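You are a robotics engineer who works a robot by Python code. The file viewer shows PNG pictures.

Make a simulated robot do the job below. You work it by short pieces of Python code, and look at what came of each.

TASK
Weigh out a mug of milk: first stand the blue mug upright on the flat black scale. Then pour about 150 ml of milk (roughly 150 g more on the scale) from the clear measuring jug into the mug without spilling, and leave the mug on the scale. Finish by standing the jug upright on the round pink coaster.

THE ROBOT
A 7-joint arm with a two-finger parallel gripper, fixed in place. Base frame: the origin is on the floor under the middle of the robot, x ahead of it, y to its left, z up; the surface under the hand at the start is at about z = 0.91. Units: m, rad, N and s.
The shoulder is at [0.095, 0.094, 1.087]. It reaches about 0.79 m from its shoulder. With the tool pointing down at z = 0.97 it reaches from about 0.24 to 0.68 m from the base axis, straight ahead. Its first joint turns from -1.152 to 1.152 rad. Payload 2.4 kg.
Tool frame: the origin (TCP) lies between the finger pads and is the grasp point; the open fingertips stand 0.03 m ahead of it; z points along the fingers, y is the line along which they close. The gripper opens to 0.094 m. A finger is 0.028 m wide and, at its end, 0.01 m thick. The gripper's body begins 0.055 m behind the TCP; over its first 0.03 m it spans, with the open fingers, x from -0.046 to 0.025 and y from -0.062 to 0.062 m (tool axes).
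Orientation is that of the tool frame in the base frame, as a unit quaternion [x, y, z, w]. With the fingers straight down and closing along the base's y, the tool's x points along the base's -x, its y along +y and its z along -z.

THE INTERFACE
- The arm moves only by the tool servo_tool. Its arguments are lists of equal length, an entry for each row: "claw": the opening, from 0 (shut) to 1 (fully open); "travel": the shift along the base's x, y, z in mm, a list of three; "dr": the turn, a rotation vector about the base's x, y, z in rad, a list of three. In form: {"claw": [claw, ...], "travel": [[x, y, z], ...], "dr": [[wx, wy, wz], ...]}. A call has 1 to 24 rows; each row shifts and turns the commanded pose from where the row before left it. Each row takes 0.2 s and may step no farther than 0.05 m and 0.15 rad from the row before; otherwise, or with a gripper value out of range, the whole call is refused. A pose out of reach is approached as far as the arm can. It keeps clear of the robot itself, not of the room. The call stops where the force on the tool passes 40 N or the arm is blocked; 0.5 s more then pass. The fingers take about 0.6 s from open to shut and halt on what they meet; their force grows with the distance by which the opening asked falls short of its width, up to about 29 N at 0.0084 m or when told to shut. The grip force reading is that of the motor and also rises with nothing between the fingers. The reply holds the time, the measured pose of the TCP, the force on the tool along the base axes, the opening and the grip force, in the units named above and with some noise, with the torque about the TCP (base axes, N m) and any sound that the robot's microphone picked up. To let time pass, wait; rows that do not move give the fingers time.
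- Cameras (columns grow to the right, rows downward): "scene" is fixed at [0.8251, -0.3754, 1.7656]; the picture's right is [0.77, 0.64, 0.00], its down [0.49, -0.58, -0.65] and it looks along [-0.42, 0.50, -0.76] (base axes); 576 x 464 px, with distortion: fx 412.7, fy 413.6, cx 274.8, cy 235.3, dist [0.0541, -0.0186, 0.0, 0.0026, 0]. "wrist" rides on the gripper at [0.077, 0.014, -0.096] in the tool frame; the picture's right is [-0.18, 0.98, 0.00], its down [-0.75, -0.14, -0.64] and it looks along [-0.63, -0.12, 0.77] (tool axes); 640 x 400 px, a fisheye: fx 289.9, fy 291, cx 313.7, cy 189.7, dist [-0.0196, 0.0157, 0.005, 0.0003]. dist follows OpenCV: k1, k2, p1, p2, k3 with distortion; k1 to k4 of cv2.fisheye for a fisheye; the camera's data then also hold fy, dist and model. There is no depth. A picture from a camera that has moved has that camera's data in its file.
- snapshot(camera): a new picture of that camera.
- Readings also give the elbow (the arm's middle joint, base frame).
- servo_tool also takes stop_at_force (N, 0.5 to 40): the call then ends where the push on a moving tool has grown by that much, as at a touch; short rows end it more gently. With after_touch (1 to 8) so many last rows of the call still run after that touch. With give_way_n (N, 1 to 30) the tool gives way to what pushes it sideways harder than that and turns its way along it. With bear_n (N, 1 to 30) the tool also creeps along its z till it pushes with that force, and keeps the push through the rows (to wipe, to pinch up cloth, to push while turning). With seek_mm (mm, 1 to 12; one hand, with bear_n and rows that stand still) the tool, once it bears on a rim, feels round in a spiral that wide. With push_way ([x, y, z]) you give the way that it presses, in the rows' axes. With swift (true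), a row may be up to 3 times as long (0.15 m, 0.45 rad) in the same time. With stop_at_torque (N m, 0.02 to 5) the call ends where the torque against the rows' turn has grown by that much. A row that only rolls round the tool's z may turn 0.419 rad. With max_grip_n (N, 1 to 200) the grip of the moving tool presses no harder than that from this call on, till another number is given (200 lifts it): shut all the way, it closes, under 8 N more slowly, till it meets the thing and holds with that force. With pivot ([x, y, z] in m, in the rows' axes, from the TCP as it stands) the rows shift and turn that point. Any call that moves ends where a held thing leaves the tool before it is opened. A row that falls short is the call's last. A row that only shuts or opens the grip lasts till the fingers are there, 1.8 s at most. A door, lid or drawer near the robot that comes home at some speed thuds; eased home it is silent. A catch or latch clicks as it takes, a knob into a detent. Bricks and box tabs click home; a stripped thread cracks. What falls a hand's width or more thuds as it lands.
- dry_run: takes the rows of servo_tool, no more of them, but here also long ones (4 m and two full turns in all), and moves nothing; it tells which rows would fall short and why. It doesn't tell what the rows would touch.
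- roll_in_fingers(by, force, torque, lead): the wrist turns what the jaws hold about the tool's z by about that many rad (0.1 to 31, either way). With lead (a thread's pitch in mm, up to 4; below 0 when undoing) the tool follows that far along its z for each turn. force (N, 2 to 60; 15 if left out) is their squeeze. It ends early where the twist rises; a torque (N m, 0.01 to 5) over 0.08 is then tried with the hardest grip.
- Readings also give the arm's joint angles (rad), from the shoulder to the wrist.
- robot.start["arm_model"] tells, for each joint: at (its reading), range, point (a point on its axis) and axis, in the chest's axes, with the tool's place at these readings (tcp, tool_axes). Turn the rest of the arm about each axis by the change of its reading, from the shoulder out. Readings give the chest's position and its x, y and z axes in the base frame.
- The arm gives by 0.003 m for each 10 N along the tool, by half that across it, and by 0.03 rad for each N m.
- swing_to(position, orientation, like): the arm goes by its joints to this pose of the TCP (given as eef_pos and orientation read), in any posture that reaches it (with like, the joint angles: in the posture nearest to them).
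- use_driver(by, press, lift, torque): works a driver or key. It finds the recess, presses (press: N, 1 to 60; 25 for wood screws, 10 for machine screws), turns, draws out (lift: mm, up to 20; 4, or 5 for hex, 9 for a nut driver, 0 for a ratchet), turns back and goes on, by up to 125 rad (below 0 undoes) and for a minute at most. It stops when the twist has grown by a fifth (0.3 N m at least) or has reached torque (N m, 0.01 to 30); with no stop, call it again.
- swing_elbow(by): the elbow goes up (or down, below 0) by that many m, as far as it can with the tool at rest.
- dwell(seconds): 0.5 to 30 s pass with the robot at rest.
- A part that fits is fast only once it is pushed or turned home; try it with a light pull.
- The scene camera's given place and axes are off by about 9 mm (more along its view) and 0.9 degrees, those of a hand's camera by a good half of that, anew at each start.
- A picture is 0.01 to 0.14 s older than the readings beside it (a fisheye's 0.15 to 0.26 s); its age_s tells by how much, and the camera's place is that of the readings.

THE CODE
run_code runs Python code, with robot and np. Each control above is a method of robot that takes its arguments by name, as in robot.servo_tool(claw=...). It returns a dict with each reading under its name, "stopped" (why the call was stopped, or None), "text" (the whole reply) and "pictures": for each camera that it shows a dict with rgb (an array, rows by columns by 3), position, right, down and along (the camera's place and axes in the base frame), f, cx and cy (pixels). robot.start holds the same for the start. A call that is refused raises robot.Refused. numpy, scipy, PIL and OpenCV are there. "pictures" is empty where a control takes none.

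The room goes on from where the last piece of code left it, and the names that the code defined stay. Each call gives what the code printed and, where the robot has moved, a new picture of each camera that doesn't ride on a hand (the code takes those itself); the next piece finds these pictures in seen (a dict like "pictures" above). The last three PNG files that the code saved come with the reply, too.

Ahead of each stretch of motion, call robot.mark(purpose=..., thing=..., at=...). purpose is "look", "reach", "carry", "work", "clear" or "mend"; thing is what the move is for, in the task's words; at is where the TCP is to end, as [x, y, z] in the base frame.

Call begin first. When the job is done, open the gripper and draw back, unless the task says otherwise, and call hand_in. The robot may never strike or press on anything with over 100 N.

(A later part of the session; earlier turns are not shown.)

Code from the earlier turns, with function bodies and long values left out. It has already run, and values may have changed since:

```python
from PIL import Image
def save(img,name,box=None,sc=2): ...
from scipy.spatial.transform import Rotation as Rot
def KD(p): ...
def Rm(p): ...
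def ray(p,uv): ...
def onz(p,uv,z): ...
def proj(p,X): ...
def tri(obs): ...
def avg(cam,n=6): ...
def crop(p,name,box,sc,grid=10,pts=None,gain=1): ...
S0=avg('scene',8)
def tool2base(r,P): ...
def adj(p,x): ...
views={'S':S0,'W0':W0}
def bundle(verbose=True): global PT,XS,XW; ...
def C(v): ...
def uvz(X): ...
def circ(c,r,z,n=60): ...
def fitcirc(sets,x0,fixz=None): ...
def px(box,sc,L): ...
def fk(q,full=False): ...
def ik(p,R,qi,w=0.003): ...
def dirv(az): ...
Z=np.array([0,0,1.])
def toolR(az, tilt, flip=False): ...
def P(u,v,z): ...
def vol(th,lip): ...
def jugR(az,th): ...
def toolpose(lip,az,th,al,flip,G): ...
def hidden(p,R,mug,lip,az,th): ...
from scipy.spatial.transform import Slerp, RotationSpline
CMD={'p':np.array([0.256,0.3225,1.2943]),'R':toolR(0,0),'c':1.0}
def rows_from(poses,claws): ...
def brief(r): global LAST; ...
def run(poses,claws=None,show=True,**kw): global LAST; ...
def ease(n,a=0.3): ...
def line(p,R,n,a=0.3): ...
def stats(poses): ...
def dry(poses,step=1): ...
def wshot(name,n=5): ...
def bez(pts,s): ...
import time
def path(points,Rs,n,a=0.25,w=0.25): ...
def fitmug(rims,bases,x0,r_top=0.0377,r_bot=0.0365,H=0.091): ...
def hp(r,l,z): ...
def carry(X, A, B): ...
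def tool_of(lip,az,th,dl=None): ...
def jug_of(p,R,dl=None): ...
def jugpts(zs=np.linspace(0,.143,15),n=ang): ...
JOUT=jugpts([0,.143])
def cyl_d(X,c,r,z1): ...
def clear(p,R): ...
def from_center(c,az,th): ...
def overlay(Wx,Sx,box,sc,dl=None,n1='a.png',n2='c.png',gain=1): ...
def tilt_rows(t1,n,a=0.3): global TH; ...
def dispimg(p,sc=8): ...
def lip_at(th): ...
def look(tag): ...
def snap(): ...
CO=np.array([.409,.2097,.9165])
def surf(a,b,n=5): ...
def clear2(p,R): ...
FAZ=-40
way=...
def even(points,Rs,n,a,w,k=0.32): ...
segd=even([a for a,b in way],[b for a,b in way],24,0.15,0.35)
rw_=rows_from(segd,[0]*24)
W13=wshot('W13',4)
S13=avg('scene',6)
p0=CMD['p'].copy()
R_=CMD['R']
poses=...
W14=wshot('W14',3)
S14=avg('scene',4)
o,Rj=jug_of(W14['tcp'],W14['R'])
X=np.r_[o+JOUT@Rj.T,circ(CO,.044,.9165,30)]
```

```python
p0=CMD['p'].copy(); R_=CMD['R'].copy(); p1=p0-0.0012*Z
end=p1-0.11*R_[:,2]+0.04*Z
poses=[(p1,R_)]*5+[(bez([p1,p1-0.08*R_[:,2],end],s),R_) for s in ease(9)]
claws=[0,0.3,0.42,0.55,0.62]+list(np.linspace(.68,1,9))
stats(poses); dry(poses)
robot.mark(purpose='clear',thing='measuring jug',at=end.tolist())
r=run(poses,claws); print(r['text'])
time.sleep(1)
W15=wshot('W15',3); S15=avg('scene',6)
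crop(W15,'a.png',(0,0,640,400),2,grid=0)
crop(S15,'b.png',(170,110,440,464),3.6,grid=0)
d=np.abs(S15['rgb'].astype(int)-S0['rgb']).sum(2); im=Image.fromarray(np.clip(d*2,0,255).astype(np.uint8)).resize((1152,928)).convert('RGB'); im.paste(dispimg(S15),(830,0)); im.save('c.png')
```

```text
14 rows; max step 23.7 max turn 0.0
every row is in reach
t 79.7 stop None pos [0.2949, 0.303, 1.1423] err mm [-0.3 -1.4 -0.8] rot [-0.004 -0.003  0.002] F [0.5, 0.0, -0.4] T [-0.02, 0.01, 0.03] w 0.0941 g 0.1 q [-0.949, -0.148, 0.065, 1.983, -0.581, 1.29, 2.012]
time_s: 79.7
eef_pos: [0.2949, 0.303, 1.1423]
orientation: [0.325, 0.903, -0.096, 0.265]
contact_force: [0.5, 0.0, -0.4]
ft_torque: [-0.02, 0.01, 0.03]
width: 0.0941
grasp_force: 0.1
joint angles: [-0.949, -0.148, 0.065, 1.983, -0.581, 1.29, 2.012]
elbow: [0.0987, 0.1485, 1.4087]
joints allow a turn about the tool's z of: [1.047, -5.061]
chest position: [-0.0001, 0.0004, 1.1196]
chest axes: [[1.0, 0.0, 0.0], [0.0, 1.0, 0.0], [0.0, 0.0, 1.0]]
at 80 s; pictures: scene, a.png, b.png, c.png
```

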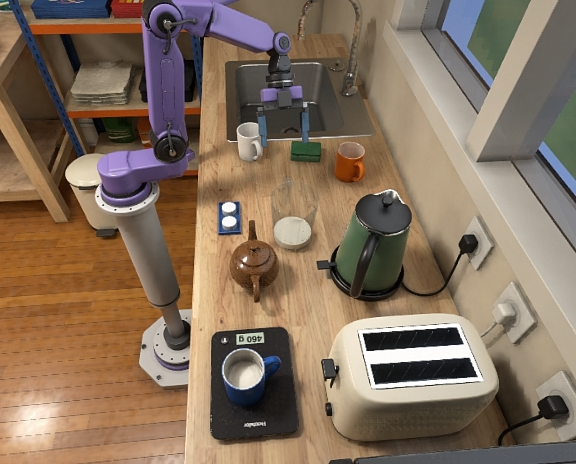

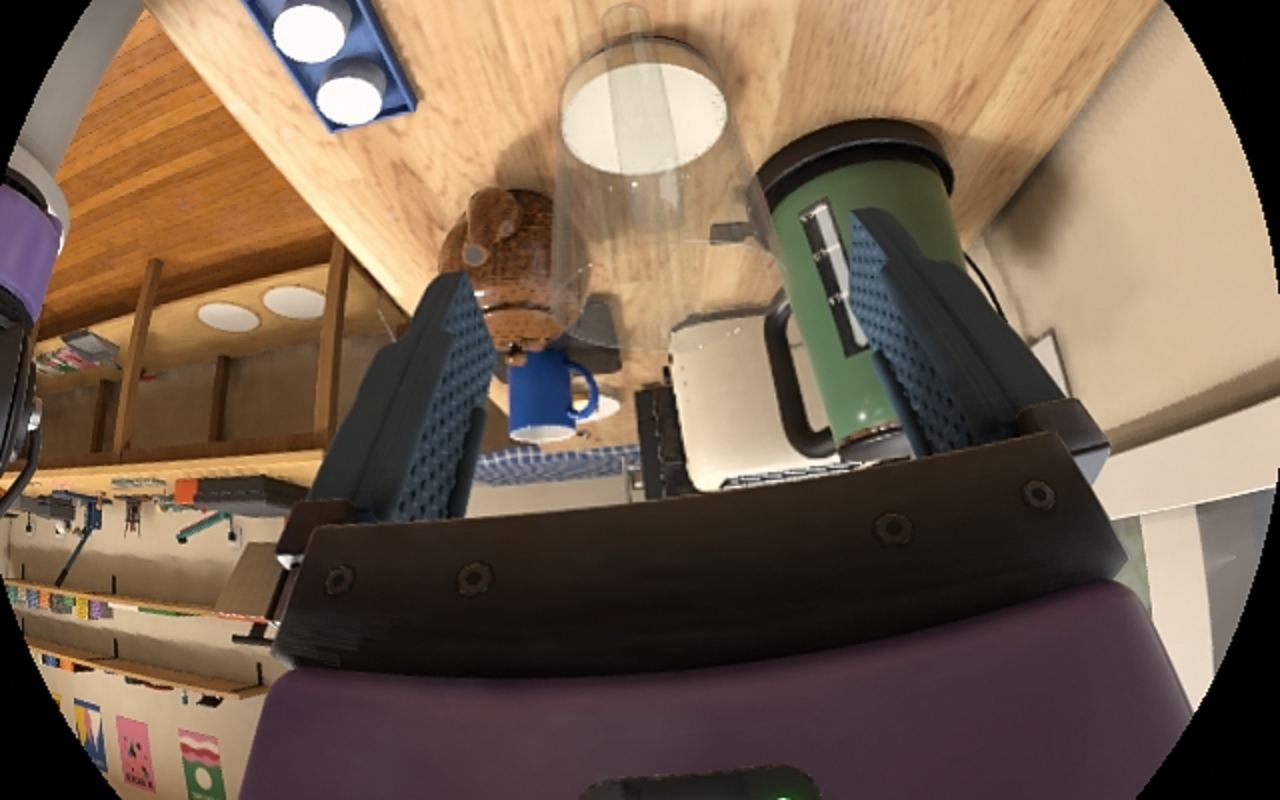

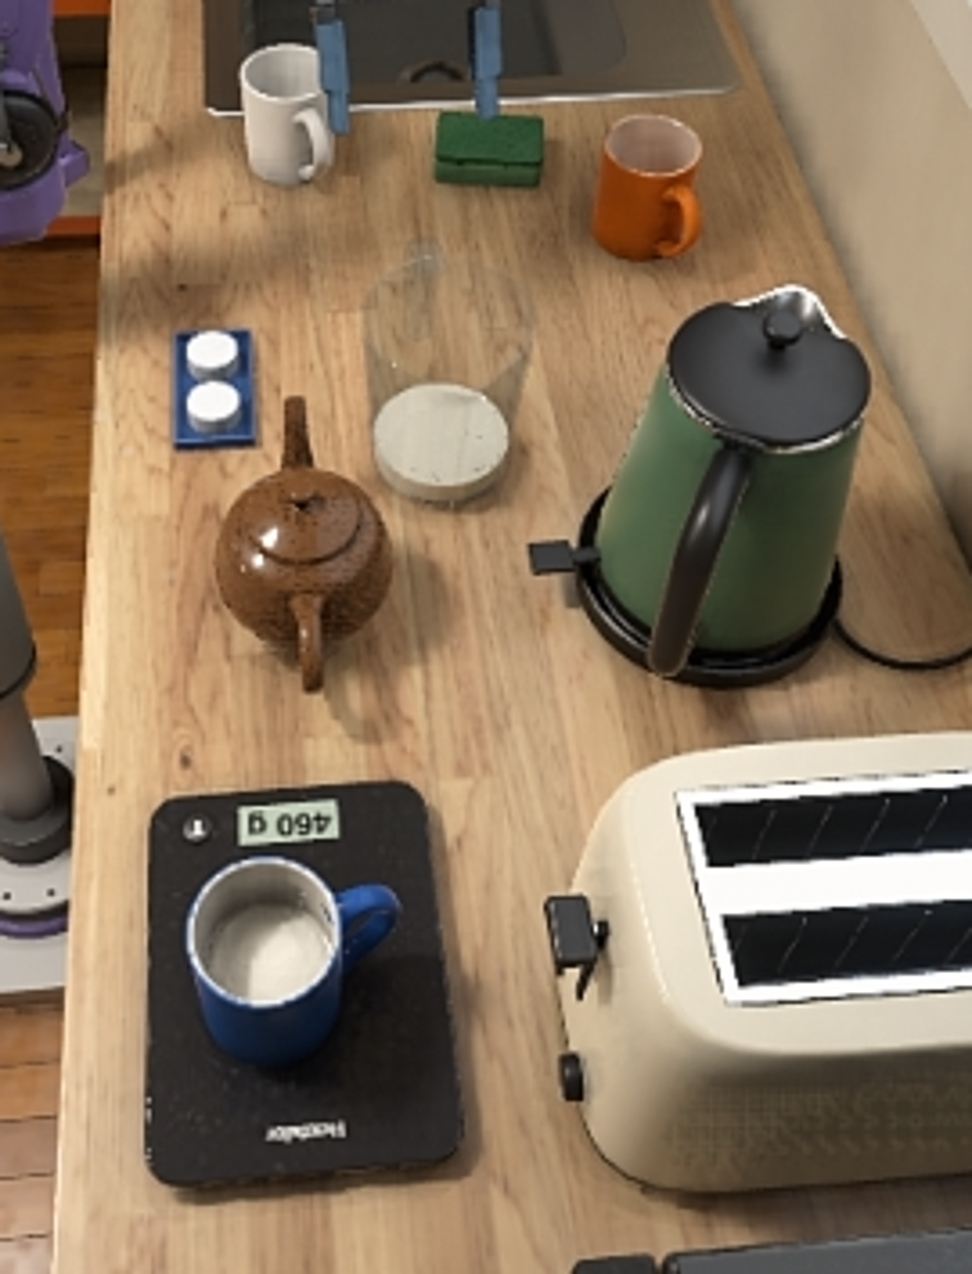

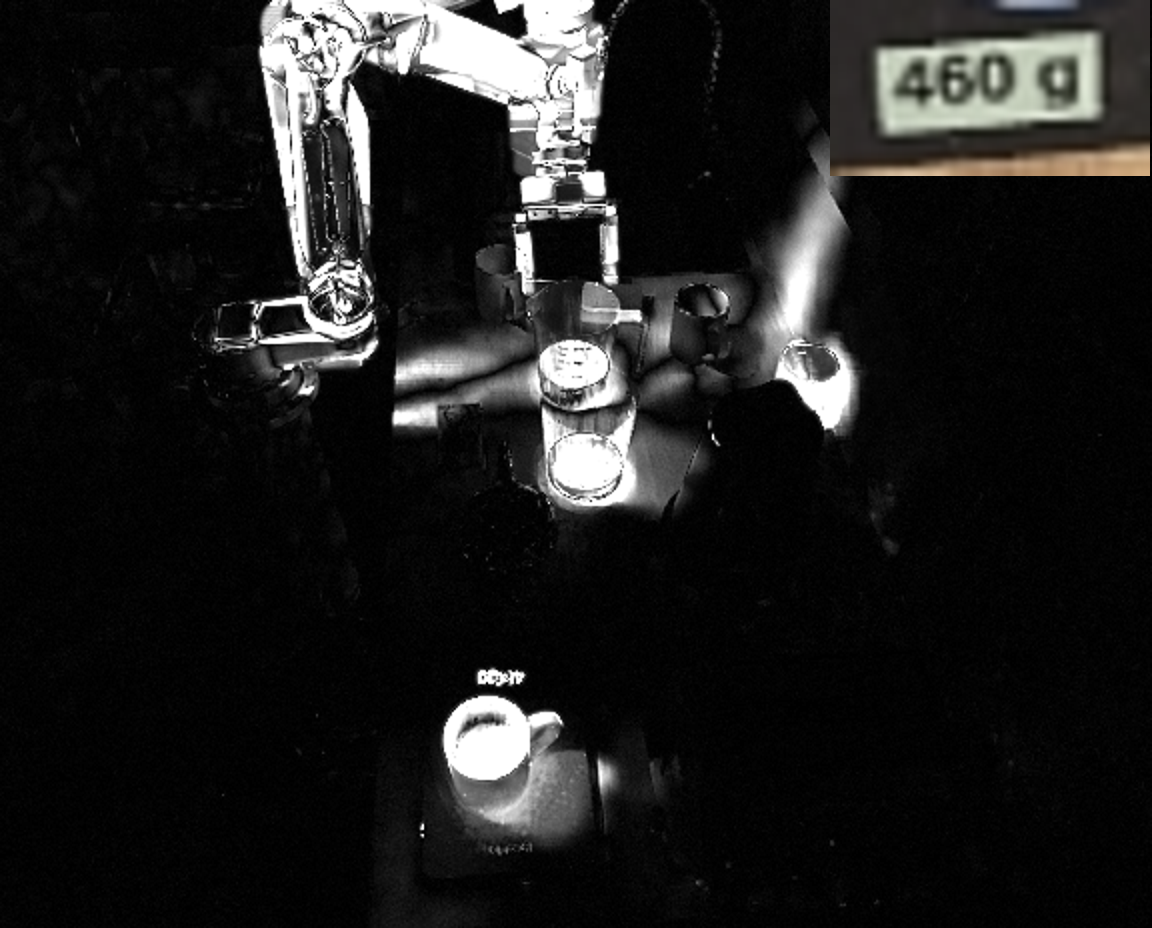

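Request:
hand_in()

```text
Handed in.
```

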